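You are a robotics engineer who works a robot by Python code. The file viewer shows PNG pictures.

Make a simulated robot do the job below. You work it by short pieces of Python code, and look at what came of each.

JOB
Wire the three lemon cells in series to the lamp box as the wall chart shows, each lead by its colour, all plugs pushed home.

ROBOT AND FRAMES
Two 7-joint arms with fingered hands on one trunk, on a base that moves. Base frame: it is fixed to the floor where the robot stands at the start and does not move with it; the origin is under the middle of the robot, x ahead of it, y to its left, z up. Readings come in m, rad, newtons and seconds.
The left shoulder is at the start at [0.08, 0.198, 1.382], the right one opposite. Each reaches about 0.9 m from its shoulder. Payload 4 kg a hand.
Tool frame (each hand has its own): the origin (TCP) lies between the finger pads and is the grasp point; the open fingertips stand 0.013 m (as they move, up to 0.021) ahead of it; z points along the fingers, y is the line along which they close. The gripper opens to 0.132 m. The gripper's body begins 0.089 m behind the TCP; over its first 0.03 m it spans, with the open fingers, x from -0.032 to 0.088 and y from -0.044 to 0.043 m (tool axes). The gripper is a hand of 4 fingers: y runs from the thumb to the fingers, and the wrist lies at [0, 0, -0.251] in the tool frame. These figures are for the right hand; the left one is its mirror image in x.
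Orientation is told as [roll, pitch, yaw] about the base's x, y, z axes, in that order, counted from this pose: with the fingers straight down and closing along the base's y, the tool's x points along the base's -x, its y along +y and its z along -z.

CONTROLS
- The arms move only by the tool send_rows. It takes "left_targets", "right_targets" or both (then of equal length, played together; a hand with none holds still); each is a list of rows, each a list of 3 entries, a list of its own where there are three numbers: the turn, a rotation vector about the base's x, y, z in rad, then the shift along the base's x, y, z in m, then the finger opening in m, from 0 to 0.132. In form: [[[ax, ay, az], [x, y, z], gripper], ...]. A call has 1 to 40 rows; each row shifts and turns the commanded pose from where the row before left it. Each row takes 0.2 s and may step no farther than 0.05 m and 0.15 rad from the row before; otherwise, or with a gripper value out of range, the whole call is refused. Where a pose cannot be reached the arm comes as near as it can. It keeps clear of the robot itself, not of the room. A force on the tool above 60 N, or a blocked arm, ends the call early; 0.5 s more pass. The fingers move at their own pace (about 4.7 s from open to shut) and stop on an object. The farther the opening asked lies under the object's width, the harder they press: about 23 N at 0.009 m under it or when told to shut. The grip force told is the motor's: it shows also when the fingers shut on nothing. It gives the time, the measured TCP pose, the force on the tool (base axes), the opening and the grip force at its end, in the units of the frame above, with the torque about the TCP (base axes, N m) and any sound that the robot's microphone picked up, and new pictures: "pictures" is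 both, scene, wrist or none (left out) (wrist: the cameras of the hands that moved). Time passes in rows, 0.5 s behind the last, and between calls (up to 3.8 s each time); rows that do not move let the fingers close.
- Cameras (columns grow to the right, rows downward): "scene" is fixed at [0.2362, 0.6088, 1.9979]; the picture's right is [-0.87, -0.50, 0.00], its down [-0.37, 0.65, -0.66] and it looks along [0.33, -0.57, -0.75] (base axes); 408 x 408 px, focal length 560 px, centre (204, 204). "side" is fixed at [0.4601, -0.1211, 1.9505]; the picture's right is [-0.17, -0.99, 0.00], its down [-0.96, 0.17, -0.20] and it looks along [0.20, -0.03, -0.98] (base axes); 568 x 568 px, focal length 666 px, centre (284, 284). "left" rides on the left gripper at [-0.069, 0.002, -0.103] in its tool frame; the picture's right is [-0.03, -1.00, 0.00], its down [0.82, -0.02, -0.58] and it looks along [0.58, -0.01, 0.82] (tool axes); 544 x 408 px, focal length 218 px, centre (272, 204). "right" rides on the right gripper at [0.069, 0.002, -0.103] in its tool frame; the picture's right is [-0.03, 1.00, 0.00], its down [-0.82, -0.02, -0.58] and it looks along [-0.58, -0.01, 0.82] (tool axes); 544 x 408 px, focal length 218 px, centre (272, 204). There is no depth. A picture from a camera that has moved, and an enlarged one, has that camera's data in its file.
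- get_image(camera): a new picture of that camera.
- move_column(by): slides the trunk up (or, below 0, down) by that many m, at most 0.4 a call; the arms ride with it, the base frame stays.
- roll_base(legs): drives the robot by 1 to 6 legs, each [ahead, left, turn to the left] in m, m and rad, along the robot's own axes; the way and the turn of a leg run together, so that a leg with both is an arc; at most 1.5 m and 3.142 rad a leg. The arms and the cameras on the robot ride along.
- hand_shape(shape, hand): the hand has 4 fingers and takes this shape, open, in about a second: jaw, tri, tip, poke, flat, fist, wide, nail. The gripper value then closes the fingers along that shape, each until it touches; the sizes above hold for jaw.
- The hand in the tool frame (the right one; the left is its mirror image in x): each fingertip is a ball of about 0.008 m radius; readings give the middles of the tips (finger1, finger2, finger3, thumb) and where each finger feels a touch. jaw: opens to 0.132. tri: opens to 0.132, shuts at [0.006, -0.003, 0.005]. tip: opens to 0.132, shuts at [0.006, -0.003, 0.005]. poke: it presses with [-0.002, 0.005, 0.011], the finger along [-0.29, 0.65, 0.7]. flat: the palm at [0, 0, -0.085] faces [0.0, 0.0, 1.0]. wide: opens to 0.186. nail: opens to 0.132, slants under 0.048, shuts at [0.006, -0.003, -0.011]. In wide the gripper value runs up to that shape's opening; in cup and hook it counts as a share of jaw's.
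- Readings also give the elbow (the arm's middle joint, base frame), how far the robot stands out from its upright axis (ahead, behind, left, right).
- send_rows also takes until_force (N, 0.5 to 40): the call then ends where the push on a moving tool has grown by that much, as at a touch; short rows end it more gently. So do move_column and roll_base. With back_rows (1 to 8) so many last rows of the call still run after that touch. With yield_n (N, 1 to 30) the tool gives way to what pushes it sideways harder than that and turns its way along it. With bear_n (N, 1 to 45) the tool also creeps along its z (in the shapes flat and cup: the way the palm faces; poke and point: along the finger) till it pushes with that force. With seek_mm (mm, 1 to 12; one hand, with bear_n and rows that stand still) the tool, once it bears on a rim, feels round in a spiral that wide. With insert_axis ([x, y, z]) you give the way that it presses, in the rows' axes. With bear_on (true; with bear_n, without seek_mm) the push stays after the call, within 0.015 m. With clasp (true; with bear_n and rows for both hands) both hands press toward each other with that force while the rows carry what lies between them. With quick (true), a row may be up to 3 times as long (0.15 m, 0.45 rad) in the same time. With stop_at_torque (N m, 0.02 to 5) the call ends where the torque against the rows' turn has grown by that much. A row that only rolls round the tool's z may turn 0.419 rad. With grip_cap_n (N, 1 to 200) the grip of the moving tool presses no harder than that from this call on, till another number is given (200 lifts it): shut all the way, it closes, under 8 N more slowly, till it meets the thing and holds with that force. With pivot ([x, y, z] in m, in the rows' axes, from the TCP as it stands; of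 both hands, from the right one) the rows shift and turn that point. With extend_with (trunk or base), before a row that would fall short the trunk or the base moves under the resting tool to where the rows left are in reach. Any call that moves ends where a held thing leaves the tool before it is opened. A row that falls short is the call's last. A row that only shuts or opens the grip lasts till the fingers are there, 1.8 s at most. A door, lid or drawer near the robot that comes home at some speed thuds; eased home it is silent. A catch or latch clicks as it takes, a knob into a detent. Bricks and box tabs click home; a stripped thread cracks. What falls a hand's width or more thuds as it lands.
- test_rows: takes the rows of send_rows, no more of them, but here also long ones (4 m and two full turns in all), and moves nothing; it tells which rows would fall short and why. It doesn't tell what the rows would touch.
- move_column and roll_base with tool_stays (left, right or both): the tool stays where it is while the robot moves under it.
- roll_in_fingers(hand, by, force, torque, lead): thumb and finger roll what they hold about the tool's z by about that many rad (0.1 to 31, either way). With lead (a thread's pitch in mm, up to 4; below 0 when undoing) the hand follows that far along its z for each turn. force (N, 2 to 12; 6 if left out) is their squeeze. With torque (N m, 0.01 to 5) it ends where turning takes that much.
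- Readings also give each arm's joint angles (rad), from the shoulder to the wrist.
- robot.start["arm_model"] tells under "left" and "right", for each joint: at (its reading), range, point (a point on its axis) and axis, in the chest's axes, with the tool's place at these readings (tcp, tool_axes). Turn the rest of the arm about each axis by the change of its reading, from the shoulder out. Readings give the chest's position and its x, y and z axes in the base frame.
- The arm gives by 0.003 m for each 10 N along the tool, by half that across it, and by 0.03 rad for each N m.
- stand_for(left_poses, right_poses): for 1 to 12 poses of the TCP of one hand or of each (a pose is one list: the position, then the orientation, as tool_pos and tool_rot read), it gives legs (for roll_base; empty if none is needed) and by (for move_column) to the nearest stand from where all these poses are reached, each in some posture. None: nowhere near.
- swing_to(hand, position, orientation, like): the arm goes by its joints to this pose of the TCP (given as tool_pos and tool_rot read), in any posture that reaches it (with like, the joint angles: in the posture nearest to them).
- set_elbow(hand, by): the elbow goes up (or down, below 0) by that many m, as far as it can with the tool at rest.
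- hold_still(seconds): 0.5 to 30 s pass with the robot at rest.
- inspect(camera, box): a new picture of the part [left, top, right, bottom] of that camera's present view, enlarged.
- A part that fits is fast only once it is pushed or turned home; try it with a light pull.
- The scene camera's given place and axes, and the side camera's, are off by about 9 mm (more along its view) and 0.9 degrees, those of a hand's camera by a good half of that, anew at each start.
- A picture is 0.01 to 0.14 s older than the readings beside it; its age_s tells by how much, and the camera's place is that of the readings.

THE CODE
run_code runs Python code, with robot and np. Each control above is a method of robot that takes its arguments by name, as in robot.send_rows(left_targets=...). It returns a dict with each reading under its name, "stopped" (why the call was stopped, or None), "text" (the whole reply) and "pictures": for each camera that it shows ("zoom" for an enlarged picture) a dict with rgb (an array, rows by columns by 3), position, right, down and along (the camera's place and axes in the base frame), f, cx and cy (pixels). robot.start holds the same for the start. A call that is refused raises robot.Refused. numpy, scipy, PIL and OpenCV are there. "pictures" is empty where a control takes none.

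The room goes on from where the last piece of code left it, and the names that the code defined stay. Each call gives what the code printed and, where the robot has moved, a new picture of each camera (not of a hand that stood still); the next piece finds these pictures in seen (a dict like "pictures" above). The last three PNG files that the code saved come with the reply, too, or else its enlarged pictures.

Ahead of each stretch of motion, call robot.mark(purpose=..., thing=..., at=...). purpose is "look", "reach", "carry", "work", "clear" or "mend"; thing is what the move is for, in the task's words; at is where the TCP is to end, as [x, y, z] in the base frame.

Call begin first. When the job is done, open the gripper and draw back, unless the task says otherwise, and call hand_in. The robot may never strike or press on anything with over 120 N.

Request:
begin()

```text
The code runs in /workdir/runs/start0.
time_s: 0.0
left_tool_pos: [0.3838, 0.062, 0.9859]
left_tool_rot: [0.001, 0.001, 0.0]
left_force: [0.2, -0.4, 0.2]
left_torque: [-0.03, 0.01, 0.03]
left_opening: 0.1319
left_gripper_force: 0.0
left_shape: jaw
left_fingertips: [[-0.0178, 0.0734, 0.0055], [0.0173, 0.0737, 0.0048], [0.0184, -0.0744, 0.0054], [-0.018, -0.0736, 0.0051]]
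left_joint angles: [-0.421, -0.583, 1.272, 1.342, 1.946, 2.752, -2.346]
left_elbow: [0.1175, 0.1809, 1.1362]
right_tool_pos: [0.384, -0.2522, 0.9863]
right_tool_rot: [0.0, 0.002, 0.001]
right_force: [-0.1, 0.5, -0.5]
right_torque: [0.05, 0.0, 0.01]
right_opening: 0.1318
right_gripper_force: 0.1
right_shape: jaw
right_fingertips: [[0.0172, 0.0742, 0.0049], [-0.0182, 0.0732, 0.0062], [-0.0182, -0.0734, 0.0048], [0.0182, -0.074, 0.0044]]
right_joint angles: [0.18, -0.644, 1.222, 1.484, 1.847, 2.861, 0.096]
right_elbow: [0.1014, -0.2013, 1.1273]
trunk travel left (down, up): [-0.792, 0.048]
robot x, y, heading: [0.001, -0.0007, -0.001]
stands out: [0.479, 0.275, 0.309, 0.336]
chest position: [0.0022, 0.0006, 1.3827]
chest axes: [[1.0, 0.0, -0.0012], [0.0, 1.0, 0.0004], [0.0012, -0.0004, 1.0]]
at 0 s; pictures: scene, right, left, side
```

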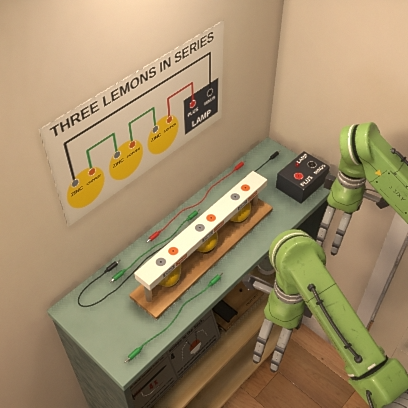

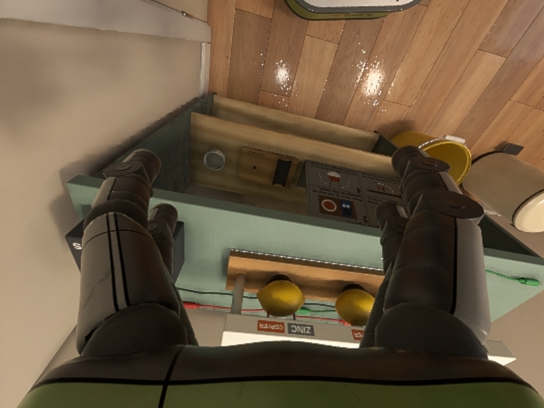

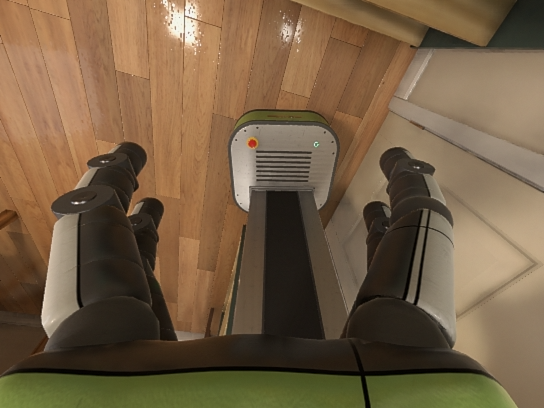

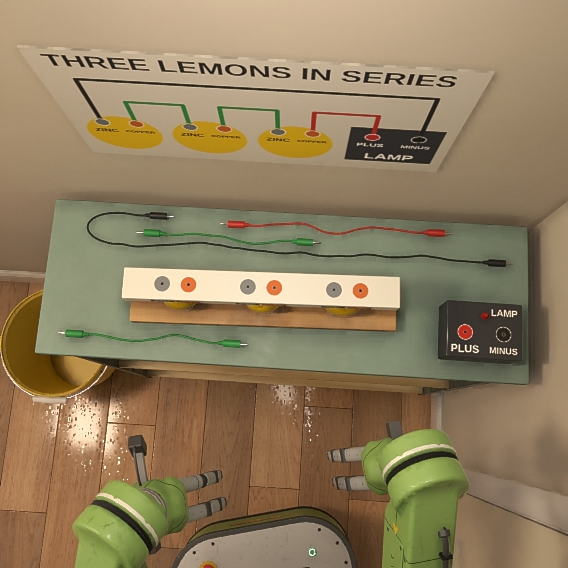

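```python
from PIL import Image
print(robot.start.keys())
for k,v in robot.start['pictures'].items():
    print(k,{a:(b if a!='rgb' else b.shape) for a,b in v.items()})
print(robot.start['arm_model'])
Z={}
Z['a']=robot.inspect(camera='side',box=[40,180,300,380])
Z['b']=robot.inspect(camera='side',box=[280,190,540,390])
Z['c']=robot.inspect(camera='side',box=[20,30,500,190])
print(Z['a']['text'])
print({a:(b if a!='rgb' else b.shape) for a,b in Z['a']['pictures']['zoom'].items()})
```

```text
dict_keys(['stopped', 'text', 'time_s', 'left_tool_pos', 'left_tool_rot', 'left_force', 'left_torque', 'left_opening', 'left_gripper_force', 'left_shape', 'left_fingertips', 'left_joint angles', 'left_elbow', 'right_tool_pos', 'right_tool_rot', 'right_force', 'right_torque', 'right_opening', 'right_gripper_force', 'right_shape', 'right_fingertips', 'right_joint angles', 'right_elbow', 'trunk travel left (down, up)', 'robot x, y, heading', 'stands out', 'chest position', 'chest axes', 'pictures', 'arm_model'])
scene {'position': array([0.2362, 0.6088, 1.9979]), 'right': array([-0.8677, -0.497 ,  0.    ]), 'down': array([-0.3746,  0.654 , -0.6573]), 'along': array([ 0.3267, -0.5703, -0.7536]), 'f': 560.5, 'cx': 204.0, 'cy': 204.0, 'age_s': 0.111, 'rgb': (408, 408, 3)}
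right {'position': array([ 0.3152, -0.2519,  1.0901]), 'right': array([2.540e-02, 9.997e-01, 6.000e-04]), 'down': array([ 0.8157, -0.0211,  0.5782]), 'along': array([ 0.578 , -0.0141, -0.8159]), 'f': 218.2, 'cx': 272.0, 'cy': 204.0, 'age_s': 0.096, 'rgb': (408, 544, 3)}
left {'position': array([0.4524, 0.0634, 1.0892]), 'right': array([ 2.660e-02, -9.997e-01,  3.000e-04]), 'down': array([-0.8158, -0.0215,  0.578 ]), 'along': array([-0.5778, -0.0155, -0.8161]), 'f': 218.2, 'cx': 272.0, 'cy': 204.0, 'age_s': 0.12, 'rgb': (408, 544, 3)}
side {'position': array([ 0.4601, -0.1211,  1.9505]), 'right': array([-0.1698, -0.9855,  0.    ]), 'down': array([-0.9646,  0.1662, -0.2045]), 'along': array([ 0.2016, -0.0347, -0.9789]), 'f': 666.3, 'cx': 284.0, 'cy': 284.0, 'age_s': 0.12, 'rgb': (568, 568, 3)}
{'left': {'at': [-0.4201, -0.58329, 1.27147, 1.34268, 1.94657, 2.75238, -2.34555], 'range': [[-1.8675, 1.8675], [-1.15192, 2.16421], [-0.45379, 1.65806], [0.03491, 2.56563], [-2.86234, 2.86234], [-2.86234, 2.86234], [-3.00197, 3.00197]], 'point': [[0.0783, 0.198, 0.1002], [0.0784, 0.198, 0.0002], [-0.0059, 0.2357, -0.1401], [0.117, 0.1808, -0.2468], [0.2115, 0.1386, -0.2356], [0.3811, 0.0628, -0.1432], [0.3812, 0.0627, -0.2132]], 'axis': [[-0.0012, 0.0004, 1.0], [-0.4079, -0.913, -0.0002], [-0.4079, -0.913, -0.0002], [-0.4079, -0.913, -0.0002], [-0.8176, 0.3653, -0.4451], [-0.6067, 0.619, 0.4987], [-0.0016, 0.0008, 1.0]], 'slides': [False, False, False, False, False, False, False], 'tcp': [0.3815, 0.0626, -0.3946], 'tool_axes': [[-1.0, -0.0002, -0.0015], [-0.0002, 1.0, -0.0008], [0.0016, -0.0008, -1.0]]}, 'right': {'at': [0.18029, -0.64438, 1.22121, 1.48336, 1.84691, 2.8599, 0.09582], 'range': [[-1.8675, 1.8675], [-1.15192, 2.16421], [-0.45379, 1.65806], [0.03491, 2.56563], [-2.86234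, 2.86234], [-2.86234, 2.86234], [-3.00197, 3.00197]], 'point': [[0.0783, -0.197, 0.1003], [0.0784, -0.197, 0.0003], [-0.0207, -0.179, -0.1341], [0.0992, -0.2009, -0.2551], [0.2007, -0.2194, -0.2408], [0.3807, -0.2522, -0.1431], [0.3808, -0.2522, -0.2131]], 'axis': [[0.0012, -0.0004, -1.0], [-0.1794, -0.9838, 0.0001], [-0.1794, -0.9838, 0.0001], [-0.1794, -0.9838, 0.0001], [0.8677, -0.1582, 0.4712], [0.8625, 0.0826, -0.4992], [0.0012, -0.0004, -1.0]], 'slides': [False, False, False, False, False, False, False], 'tcp': [0.381, -0.2523, -0.3944], 'tool_axes': [[-1.0, 0.0, -0.0011], [0.0, 1.0, -0.0004], [0.0012, -0.0004, -1.0]]}}
2.18 times; it has an f, cx and cy of its own
{'position': array([ 0.4601, -0.1211,  1.9505]), 'right': array([-0.1698, -0.9855,  0.    ]), 'down': array([-0.9646,  0.1662, -0.2045]), 'along': array([ 0.2016, -0.0347, -0.9789]), 'f': 1455.6, 'cx': 533.0, 'cy': 292.7, 'age_s': 0.12, 'rgb': (568, 568, 3)}
at 0 s; pictures: 002_zoom.png, 003_zoom.png, 004_zoom.png
```

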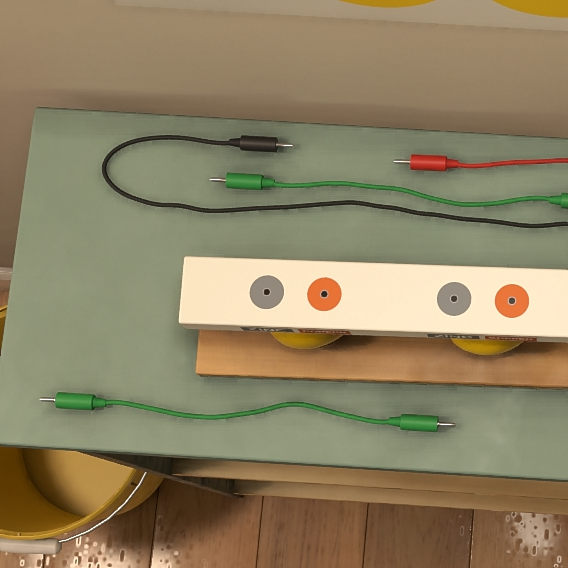

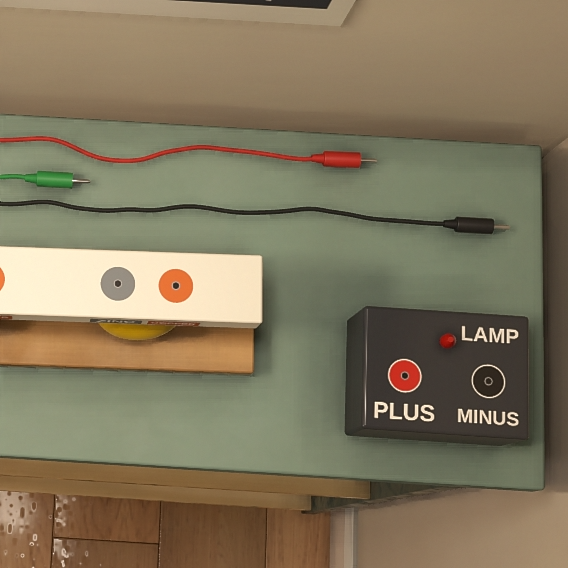

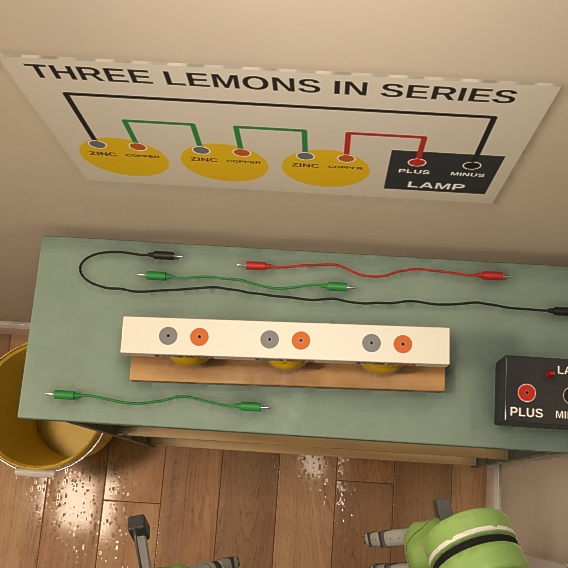

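```python
import cv2, pickle
from scipy.spatial.transform import Rotation as Rot
def zoom(cam,box):
    return robot.inspect(camera=cam,box=[int(b) for b in box])['pictures']['zoom']
def save(p,name,scale=1):
    im=p['rgb'] if isinstance(p,dict) else p
    im=Image.fromarray(np.asarray(im).astype(np.uint8))
    if scale!=1: im=im.resize((int(im.width*scale),int(im.height*scale)),Image.BICUBIC)
    im.save(name)
def ray(p,u,v):
    d=np.array(p['along'])+(u-p['cx'])/p['f']*np.array(p['right'])+(v-p['cy'])/p['f']*np.array(p['down'])
    return np.array(p['position']),d/np.linalg.norm(d)
def proj(p,X):
    d=np.array(X)-np.array(p['position'])
    z=d@np.array(p['along'])
    return np.array([p['cx']+p['f']*(d@np.array(p['right']))/z,p['cy']+p['f']*(d@np.array(p['down']))/z]).T
def tri(rays):
    A=np.zeros((3,3));b=np.zeros(3)
    for o,d in rays:
        M=np.eye(3)-np.outer(d,d);A+=M;b+=M@o
    X=np.linalg.solve(A,b)
    return X,[np.linalg.norm(np.cross(X-o,d)) for o,d in rays]
def onz(p,u,v,z):
    o,d=ray(p,u,v);return o+d*(z-o[2])/d[2]
def mosaic(cam,box,tile,S):
    # stitched enlarged picture, S times the native
    base=robot.get_image(camera=cam)['pictures'][cam]
    l,t,r,b=box
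    W,H=int((r-l)*S),int((b-t)*S)
    out=np.zeros((H,W,3),np.uint8)
    f=base['f']*S;cx=(base['cx']-l)*S;cy=(base['cy']-t)*S
    h,w=base['rgb'].shape[:2]
    tx=tile; ty=int(round(tile*h/w))
    for y in range(t,b,ty-2):
        for x in range(l,r,tx-2):
            x0=min(x,w-tx);y0=min(y,h-ty)
            z=zoom(cam,[x0,y0,x0+tx,y0+ty])
            s=f/z['f']
            # continuous coords: pixel centre at +0.5
            M=np.array([[s,0,cx-s*z['cx']+0.5*s-0.5],[0,s,cy-s*z['cy']+0.5*s-0.5]])
            im=cv2.warpAffine(np.asarray(z['rgb']).astype(np.uint8),M,(W,H),flags=cv2.INTER_CUBIC,borderMode=cv2.BORDER_REPLICATE)
            m=cv2.warpAffine(np.ones(z['rgb'].shape[:2],np.uint8),M,(W,H),flags=cv2.INTER_NEAREST)
            out[m>0]=im[m>0]
    p=dict(base);p.update(rgb=out,f=f,cx=cx,cy=cy);return p
A1=mosaic('scene',[40,210,240,400],68,6)
A2=mosaic('scene',[140,125,345,275],68,6)
save(A1,'a1.png');save(A2,'a2.png')
```

```text
at 0 s; pictures: a1.png, a2.png
```

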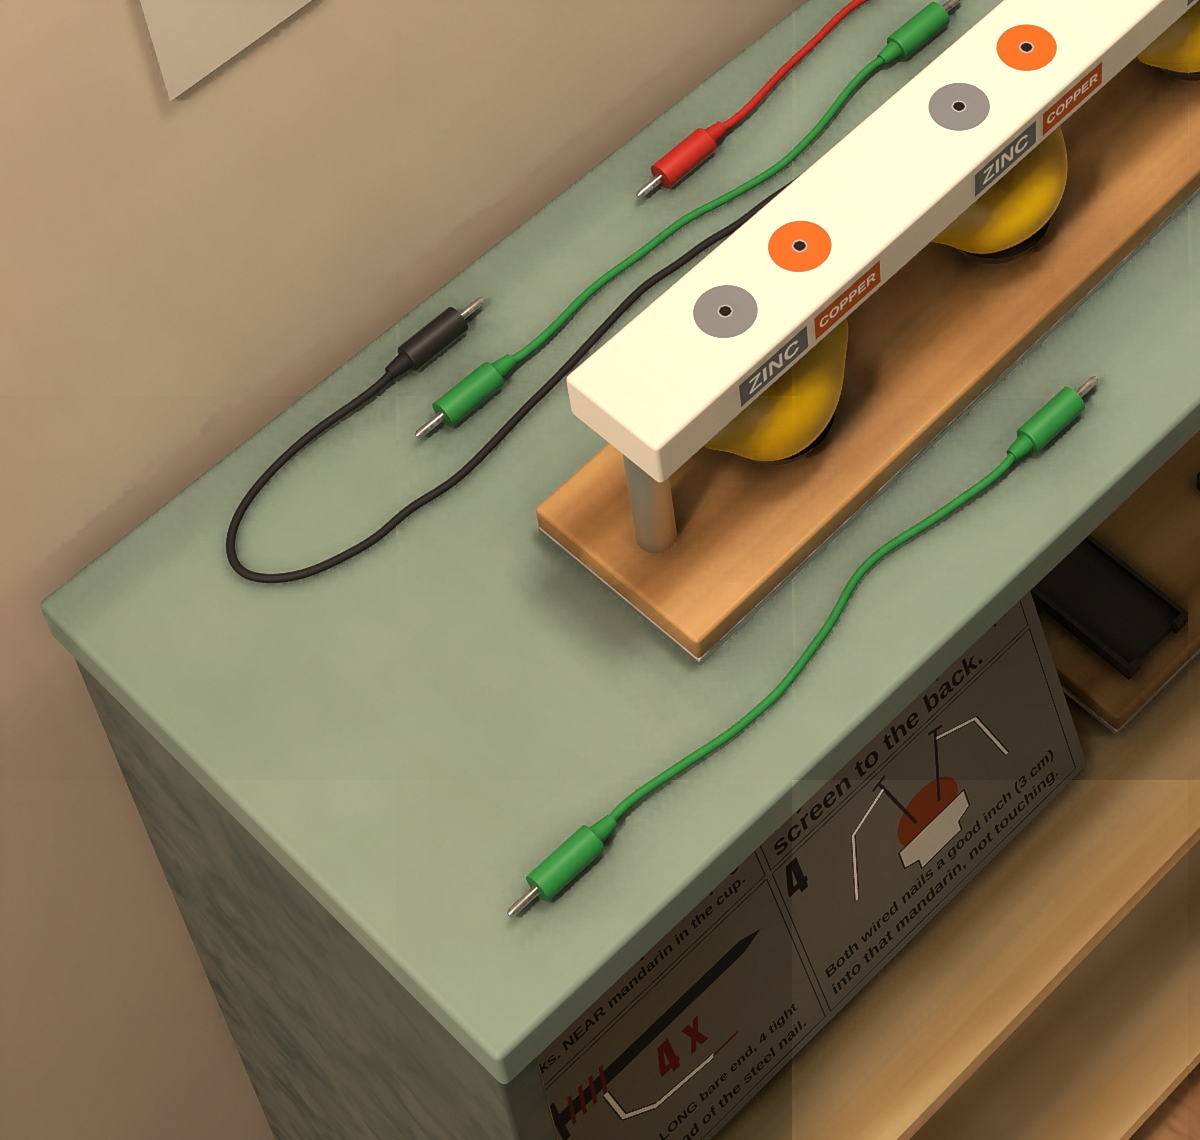

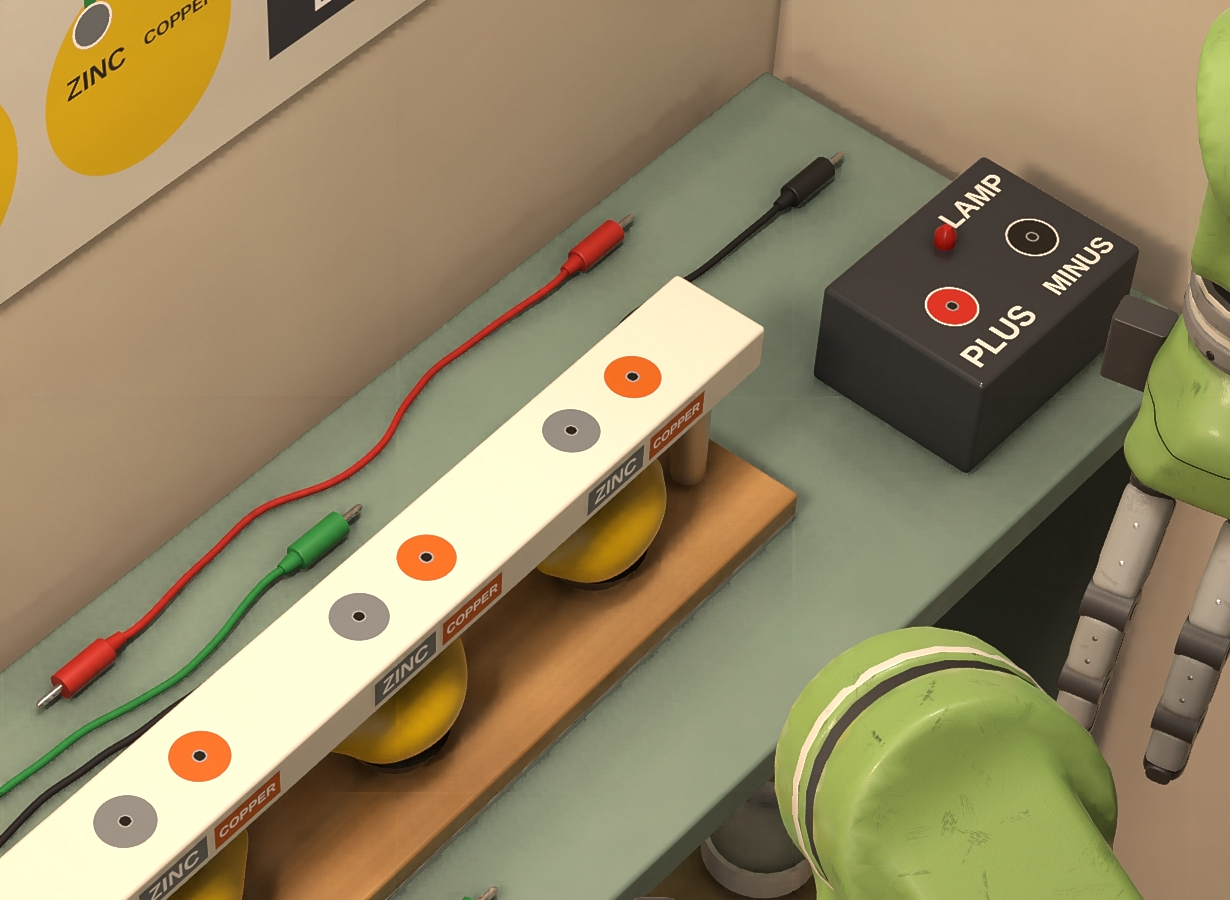

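```python
B1=mosaic('side',[25,190,265,390],95,5)
B2=mosaic('side',[210,195,450,395],95,5)
B3=mosaic('side',[340,200,560,400],95,5)
save(B1,'b1.png');save(B2,'b2.png');save(B3,'b3.png')
```

```text
at 0 s; pictures: b1.png, b2.png, b3.png
```

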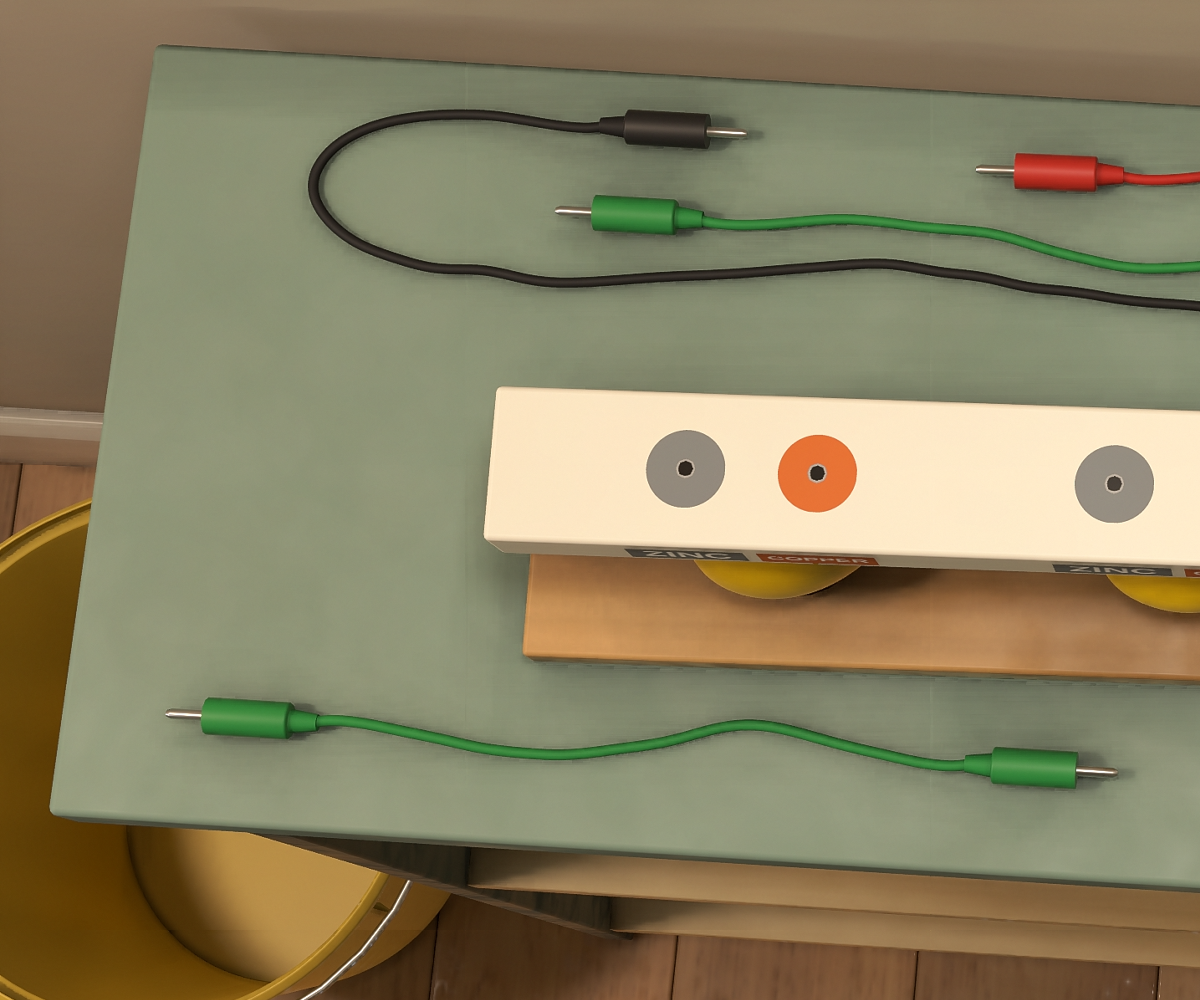

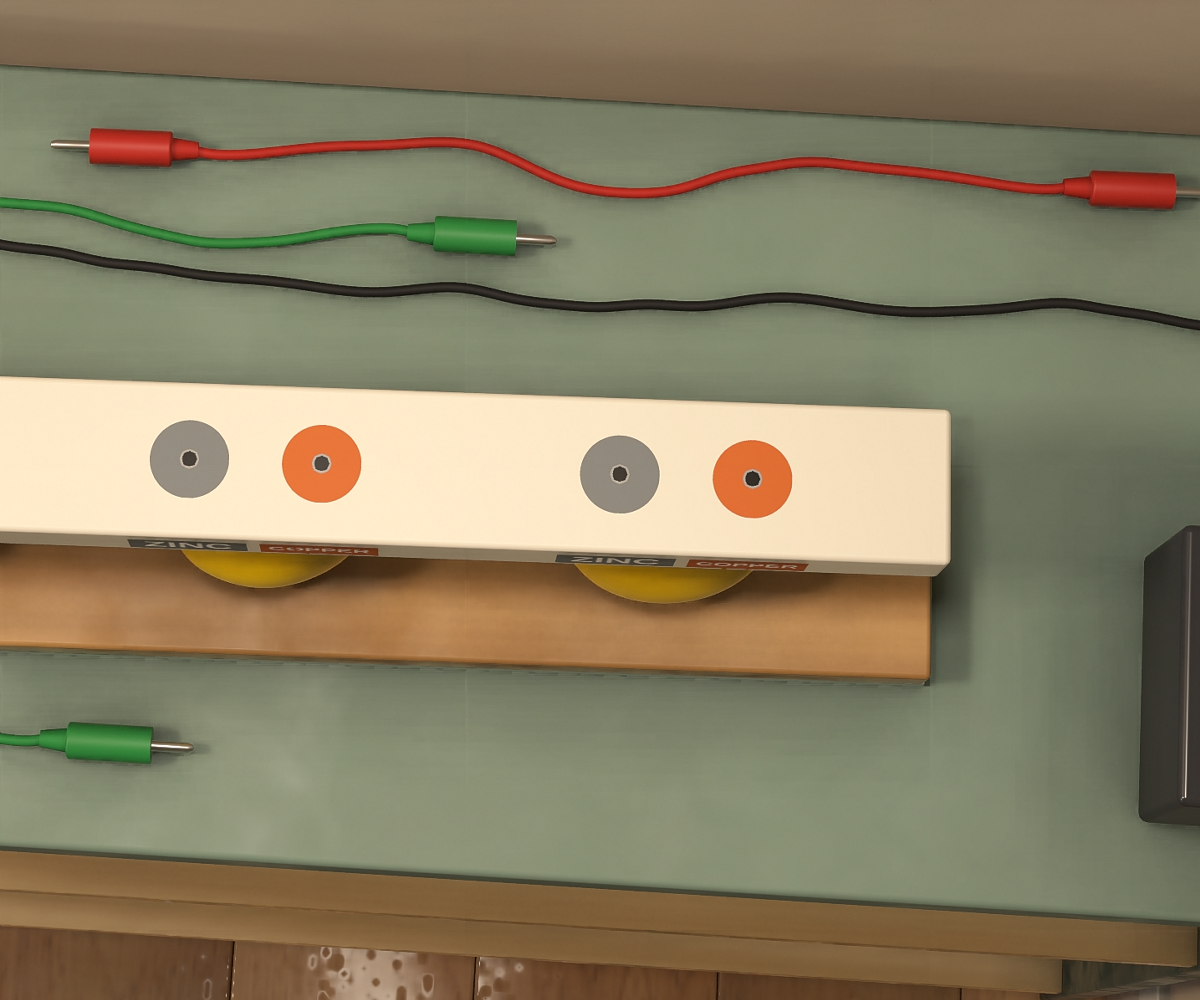

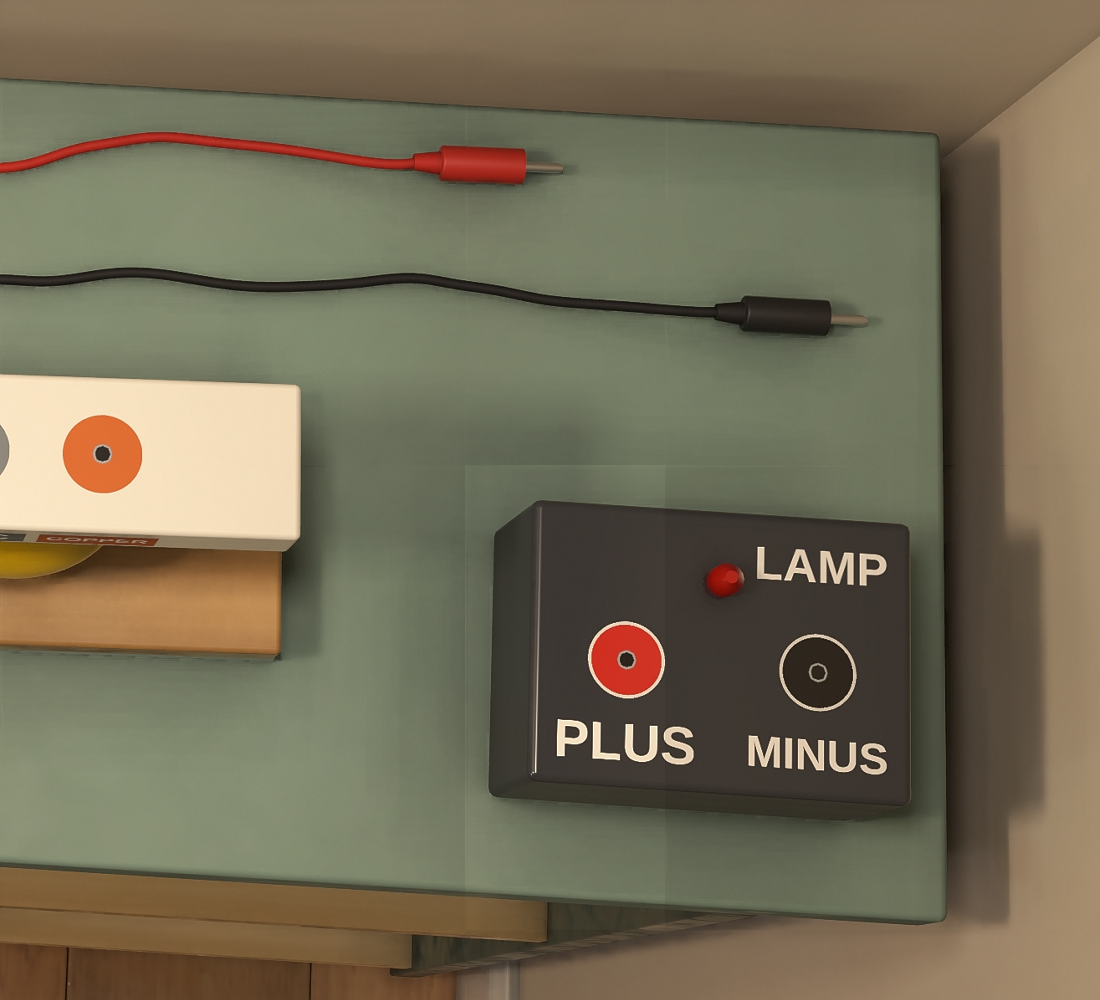

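```python
OBS={
'Z1':[(A1,725,311),(B1,685.5,468.5)],
'C1':[(A1,799.7,246),(B1,817.5,473.3)],
'Z2':[(A1,959,106.3),(B2,189.5,458.7)],
'C2':[(A2,426.6,557.3),(B2,321.7,463.5)],
'Z3':[(A2,571,430.3),(B2,619.8,474)],
'C3':[(A2,632.7,376.7),(B2,752.5,479)],
'P':[(A2,952,306.2),(B3,626.7,659.7)],
'M':[(A2,1032,237),(B3,818,672.4)],
'g1L_tip':[(A1,508,914),(B1,165,713)],
'g1R_tip':[(A1,1097,378),(B1,1117,773)],
'g2L_tip':[(A1,416,435),(B1,555,210)],
'g2R_tip':[(A2,361,507),(B2,556,241)],
'kL_tip':[(A1,483,299),(B1,747,134)],
'kR_tip':[(A2,843,154),(B3,868,321)],
'rL_tip':[(A1,638,197),(B1,976,169)],
'rR_tip':[(A2,633,217),(B3,563,169)],
'tFL':[(A1,502,1062),(B1,50,811)],
'tBL':[(A1,41,604),(B1,157,44)],
'tBR':[(A2,768,72),(B3,939,133)],
'barFL':[(A1,659,451),(B1,484,539)],
'barBL':[(A1,567,377),(B1,497,387)],
'barFR':[(A2,764,328),(B2,950,562)],
'barBR':[(A2,677,276),(B2,950,410)],
'brdFL':[(A1,699,643),(B1,523,655)],
'brdFR':[(A2,797,494),(B2,930,678)],
'boxFL':[(A2,981,386),(B3,534,774)],
'boxBL':[(A2,824,289),(B3,539,501)],
'boxBR':[(A2,984,157),(B3,910,525)],
'boxFR':[(A2,1139,249),(B3,911,803)],
}
for k,o in OBS.items():
    X,e=tri([ray(*a) for a in o]);print(k,X.round(4),np.round(e,4))
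A3=mosaic('scene',[240,190,370,385],68,6)
B4=mosaic('side',[110,415,410,530],95,4)
R0=mosaic('right',[40,140,544,380],180,2.5)
for h in ['left','right']:
    pass
save(A3,'a3.png');save(B4,'b4.png');save(R0,'r0.png')
```

```text
Z1 [0.6895 0.024  0.9628] [0.0059 0.0059]
C1 [ 0.681  -0.0152  0.9632] [0.006 0.006]
Z2 [ 0.6622 -0.1032  0.9645] [0.0062 0.0062]
C2 [ 0.6538 -0.1423  0.9649] [0.0063 0.0063]
Z3 [ 0.6351 -0.2303  0.9659] [0.0064 0.0064]
C3 [ 0.6266 -0.2693  0.9662] [0.0065 0.0065]
P [ 0.5437 -0.4284  0.9074] [0.0069 0.0069]
M [ 0.5295 -0.487   0.9075] [0.007 0.007]
g1L_tip [0.664  0.2233 0.846 ] [0.0061 0.0061]
g1R_tip [ 0.5889 -0.0865  0.8501] [0.007 0.007]
g2L_tip [0.814  0.073  0.8491] [0.0058 0.0058]
g2R_tip [ 0.7393 -0.2363  0.8511] [0.0065 0.0065]
kL_tip [0.8298 0.0044 0.849 ] [0.0058 0.0058]
kR_tip [ 0.6473 -0.551   0.8522] [0.0069 0.0069]
rL_tip [ 0.8033 -0.0716  0.8498] [0.0063 0.0063]
rR_tip [ 0.7171 -0.4607  0.8522] [0.0067 0.0067]
tFL [0.6384 0.2674 0.8356] [0.0074 0.0074]
tBL [0.9012 0.2046 0.8378] [0.0059 0.0059]
tBR [ 0.7084 -0.5933  0.8462] [0.0075 0.0075]
barFL [0.6783 0.087  0.9606] [0.0064 0.0064]
barBL [0.7246 0.0773 0.9617] [0.0058 0.0058]
barFR [ 0.5918 -0.3232  0.9645] [0.0066 0.0066]
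barBR [ 0.6375 -0.3326  0.9647] [0.0066 0.0066]
brdFL [0.6602 0.1006 0.8586] [0.0066 0.0066]
brdFR [ 0.5692 -0.3295  0.8632] [0.0067 0.0067]
boxFL [ 0.5138 -0.3926  0.9042] [0.0069 0.0069]
boxBL [ 0.5989 -0.413   0.9044] [0.0065 0.0065]
boxBR [ 0.5705 -0.5278  0.9051] [0.0072 0.0072]
boxFR [ 0.4847 -0.5073  0.904 ] [0.007 0.007]
at 0 s; pictures: a3.png, b4.png, r0.png
```

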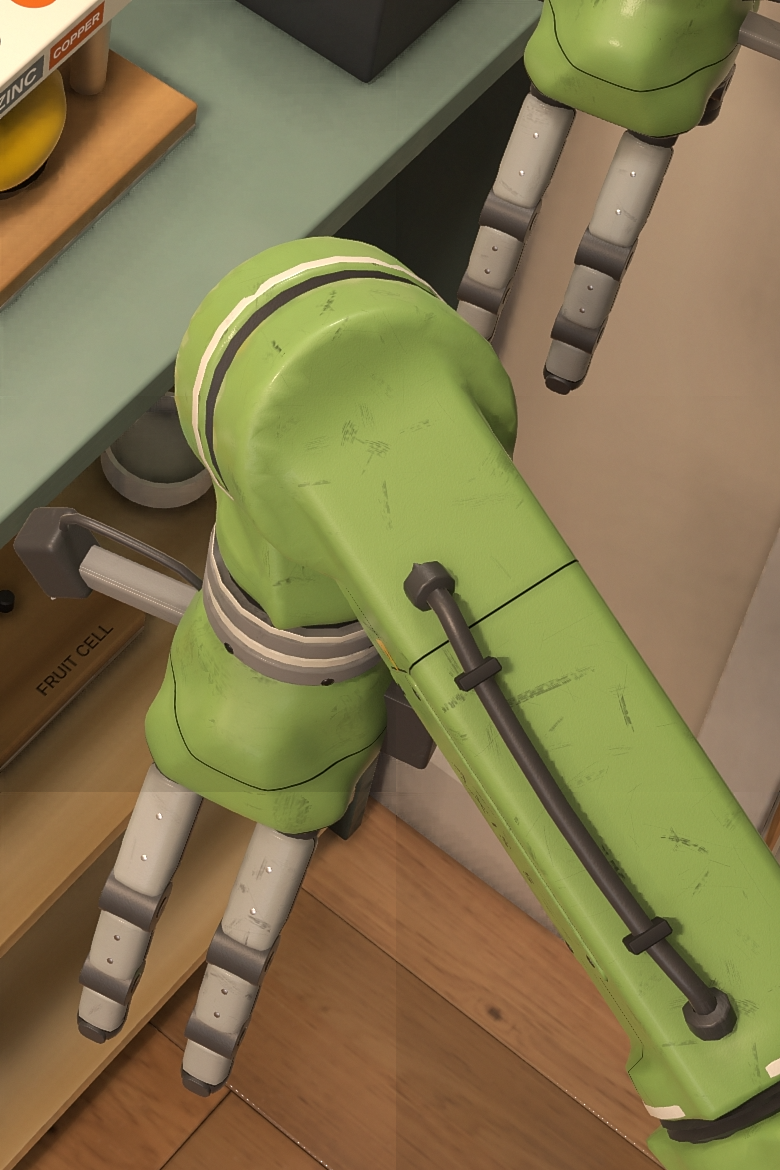

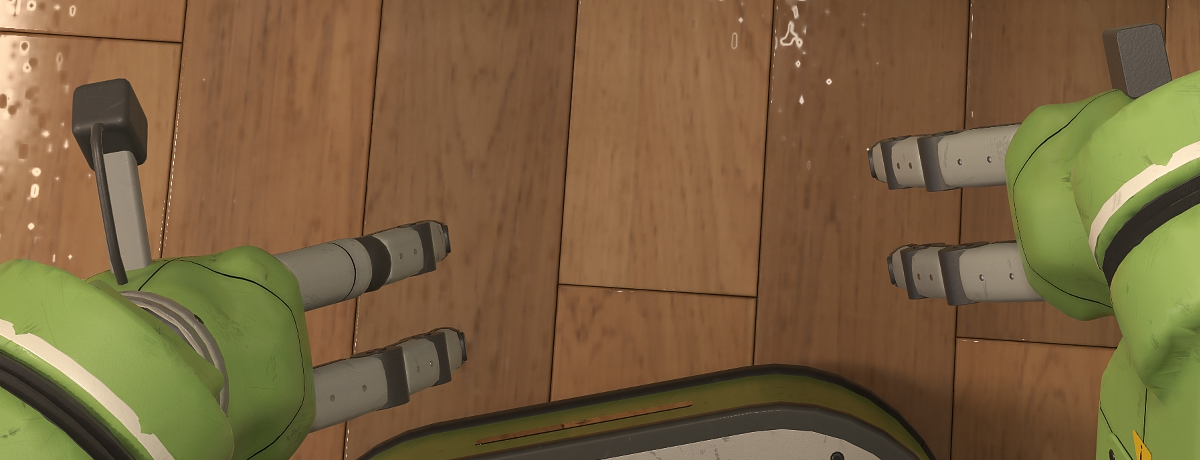

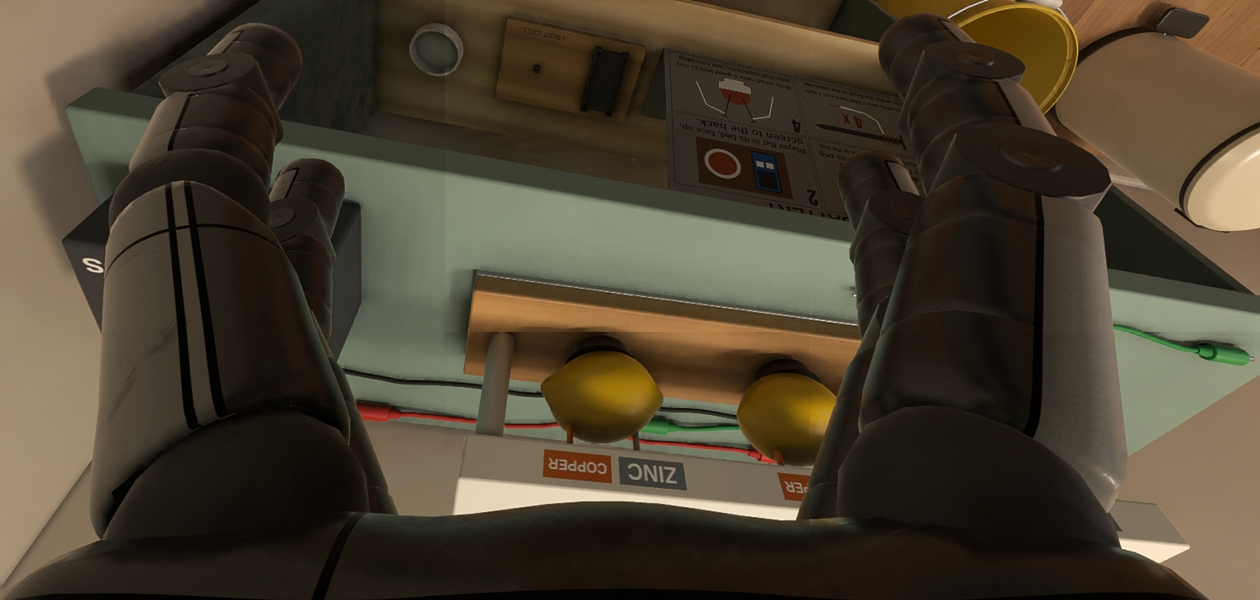

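```python
A0=mosaic('scene',[0,0,408,408],136,3)
B0=mosaic('side',[0,0,568,568],284,2)
L0=mosaic('left',[30,120,480,300],180,3)
save(A0,'a0.png');save(B0,'b0.png');save(L0,'l0.png')
```

```text
at 0 s; pictures: a0.png, b0.png, l0.png
```

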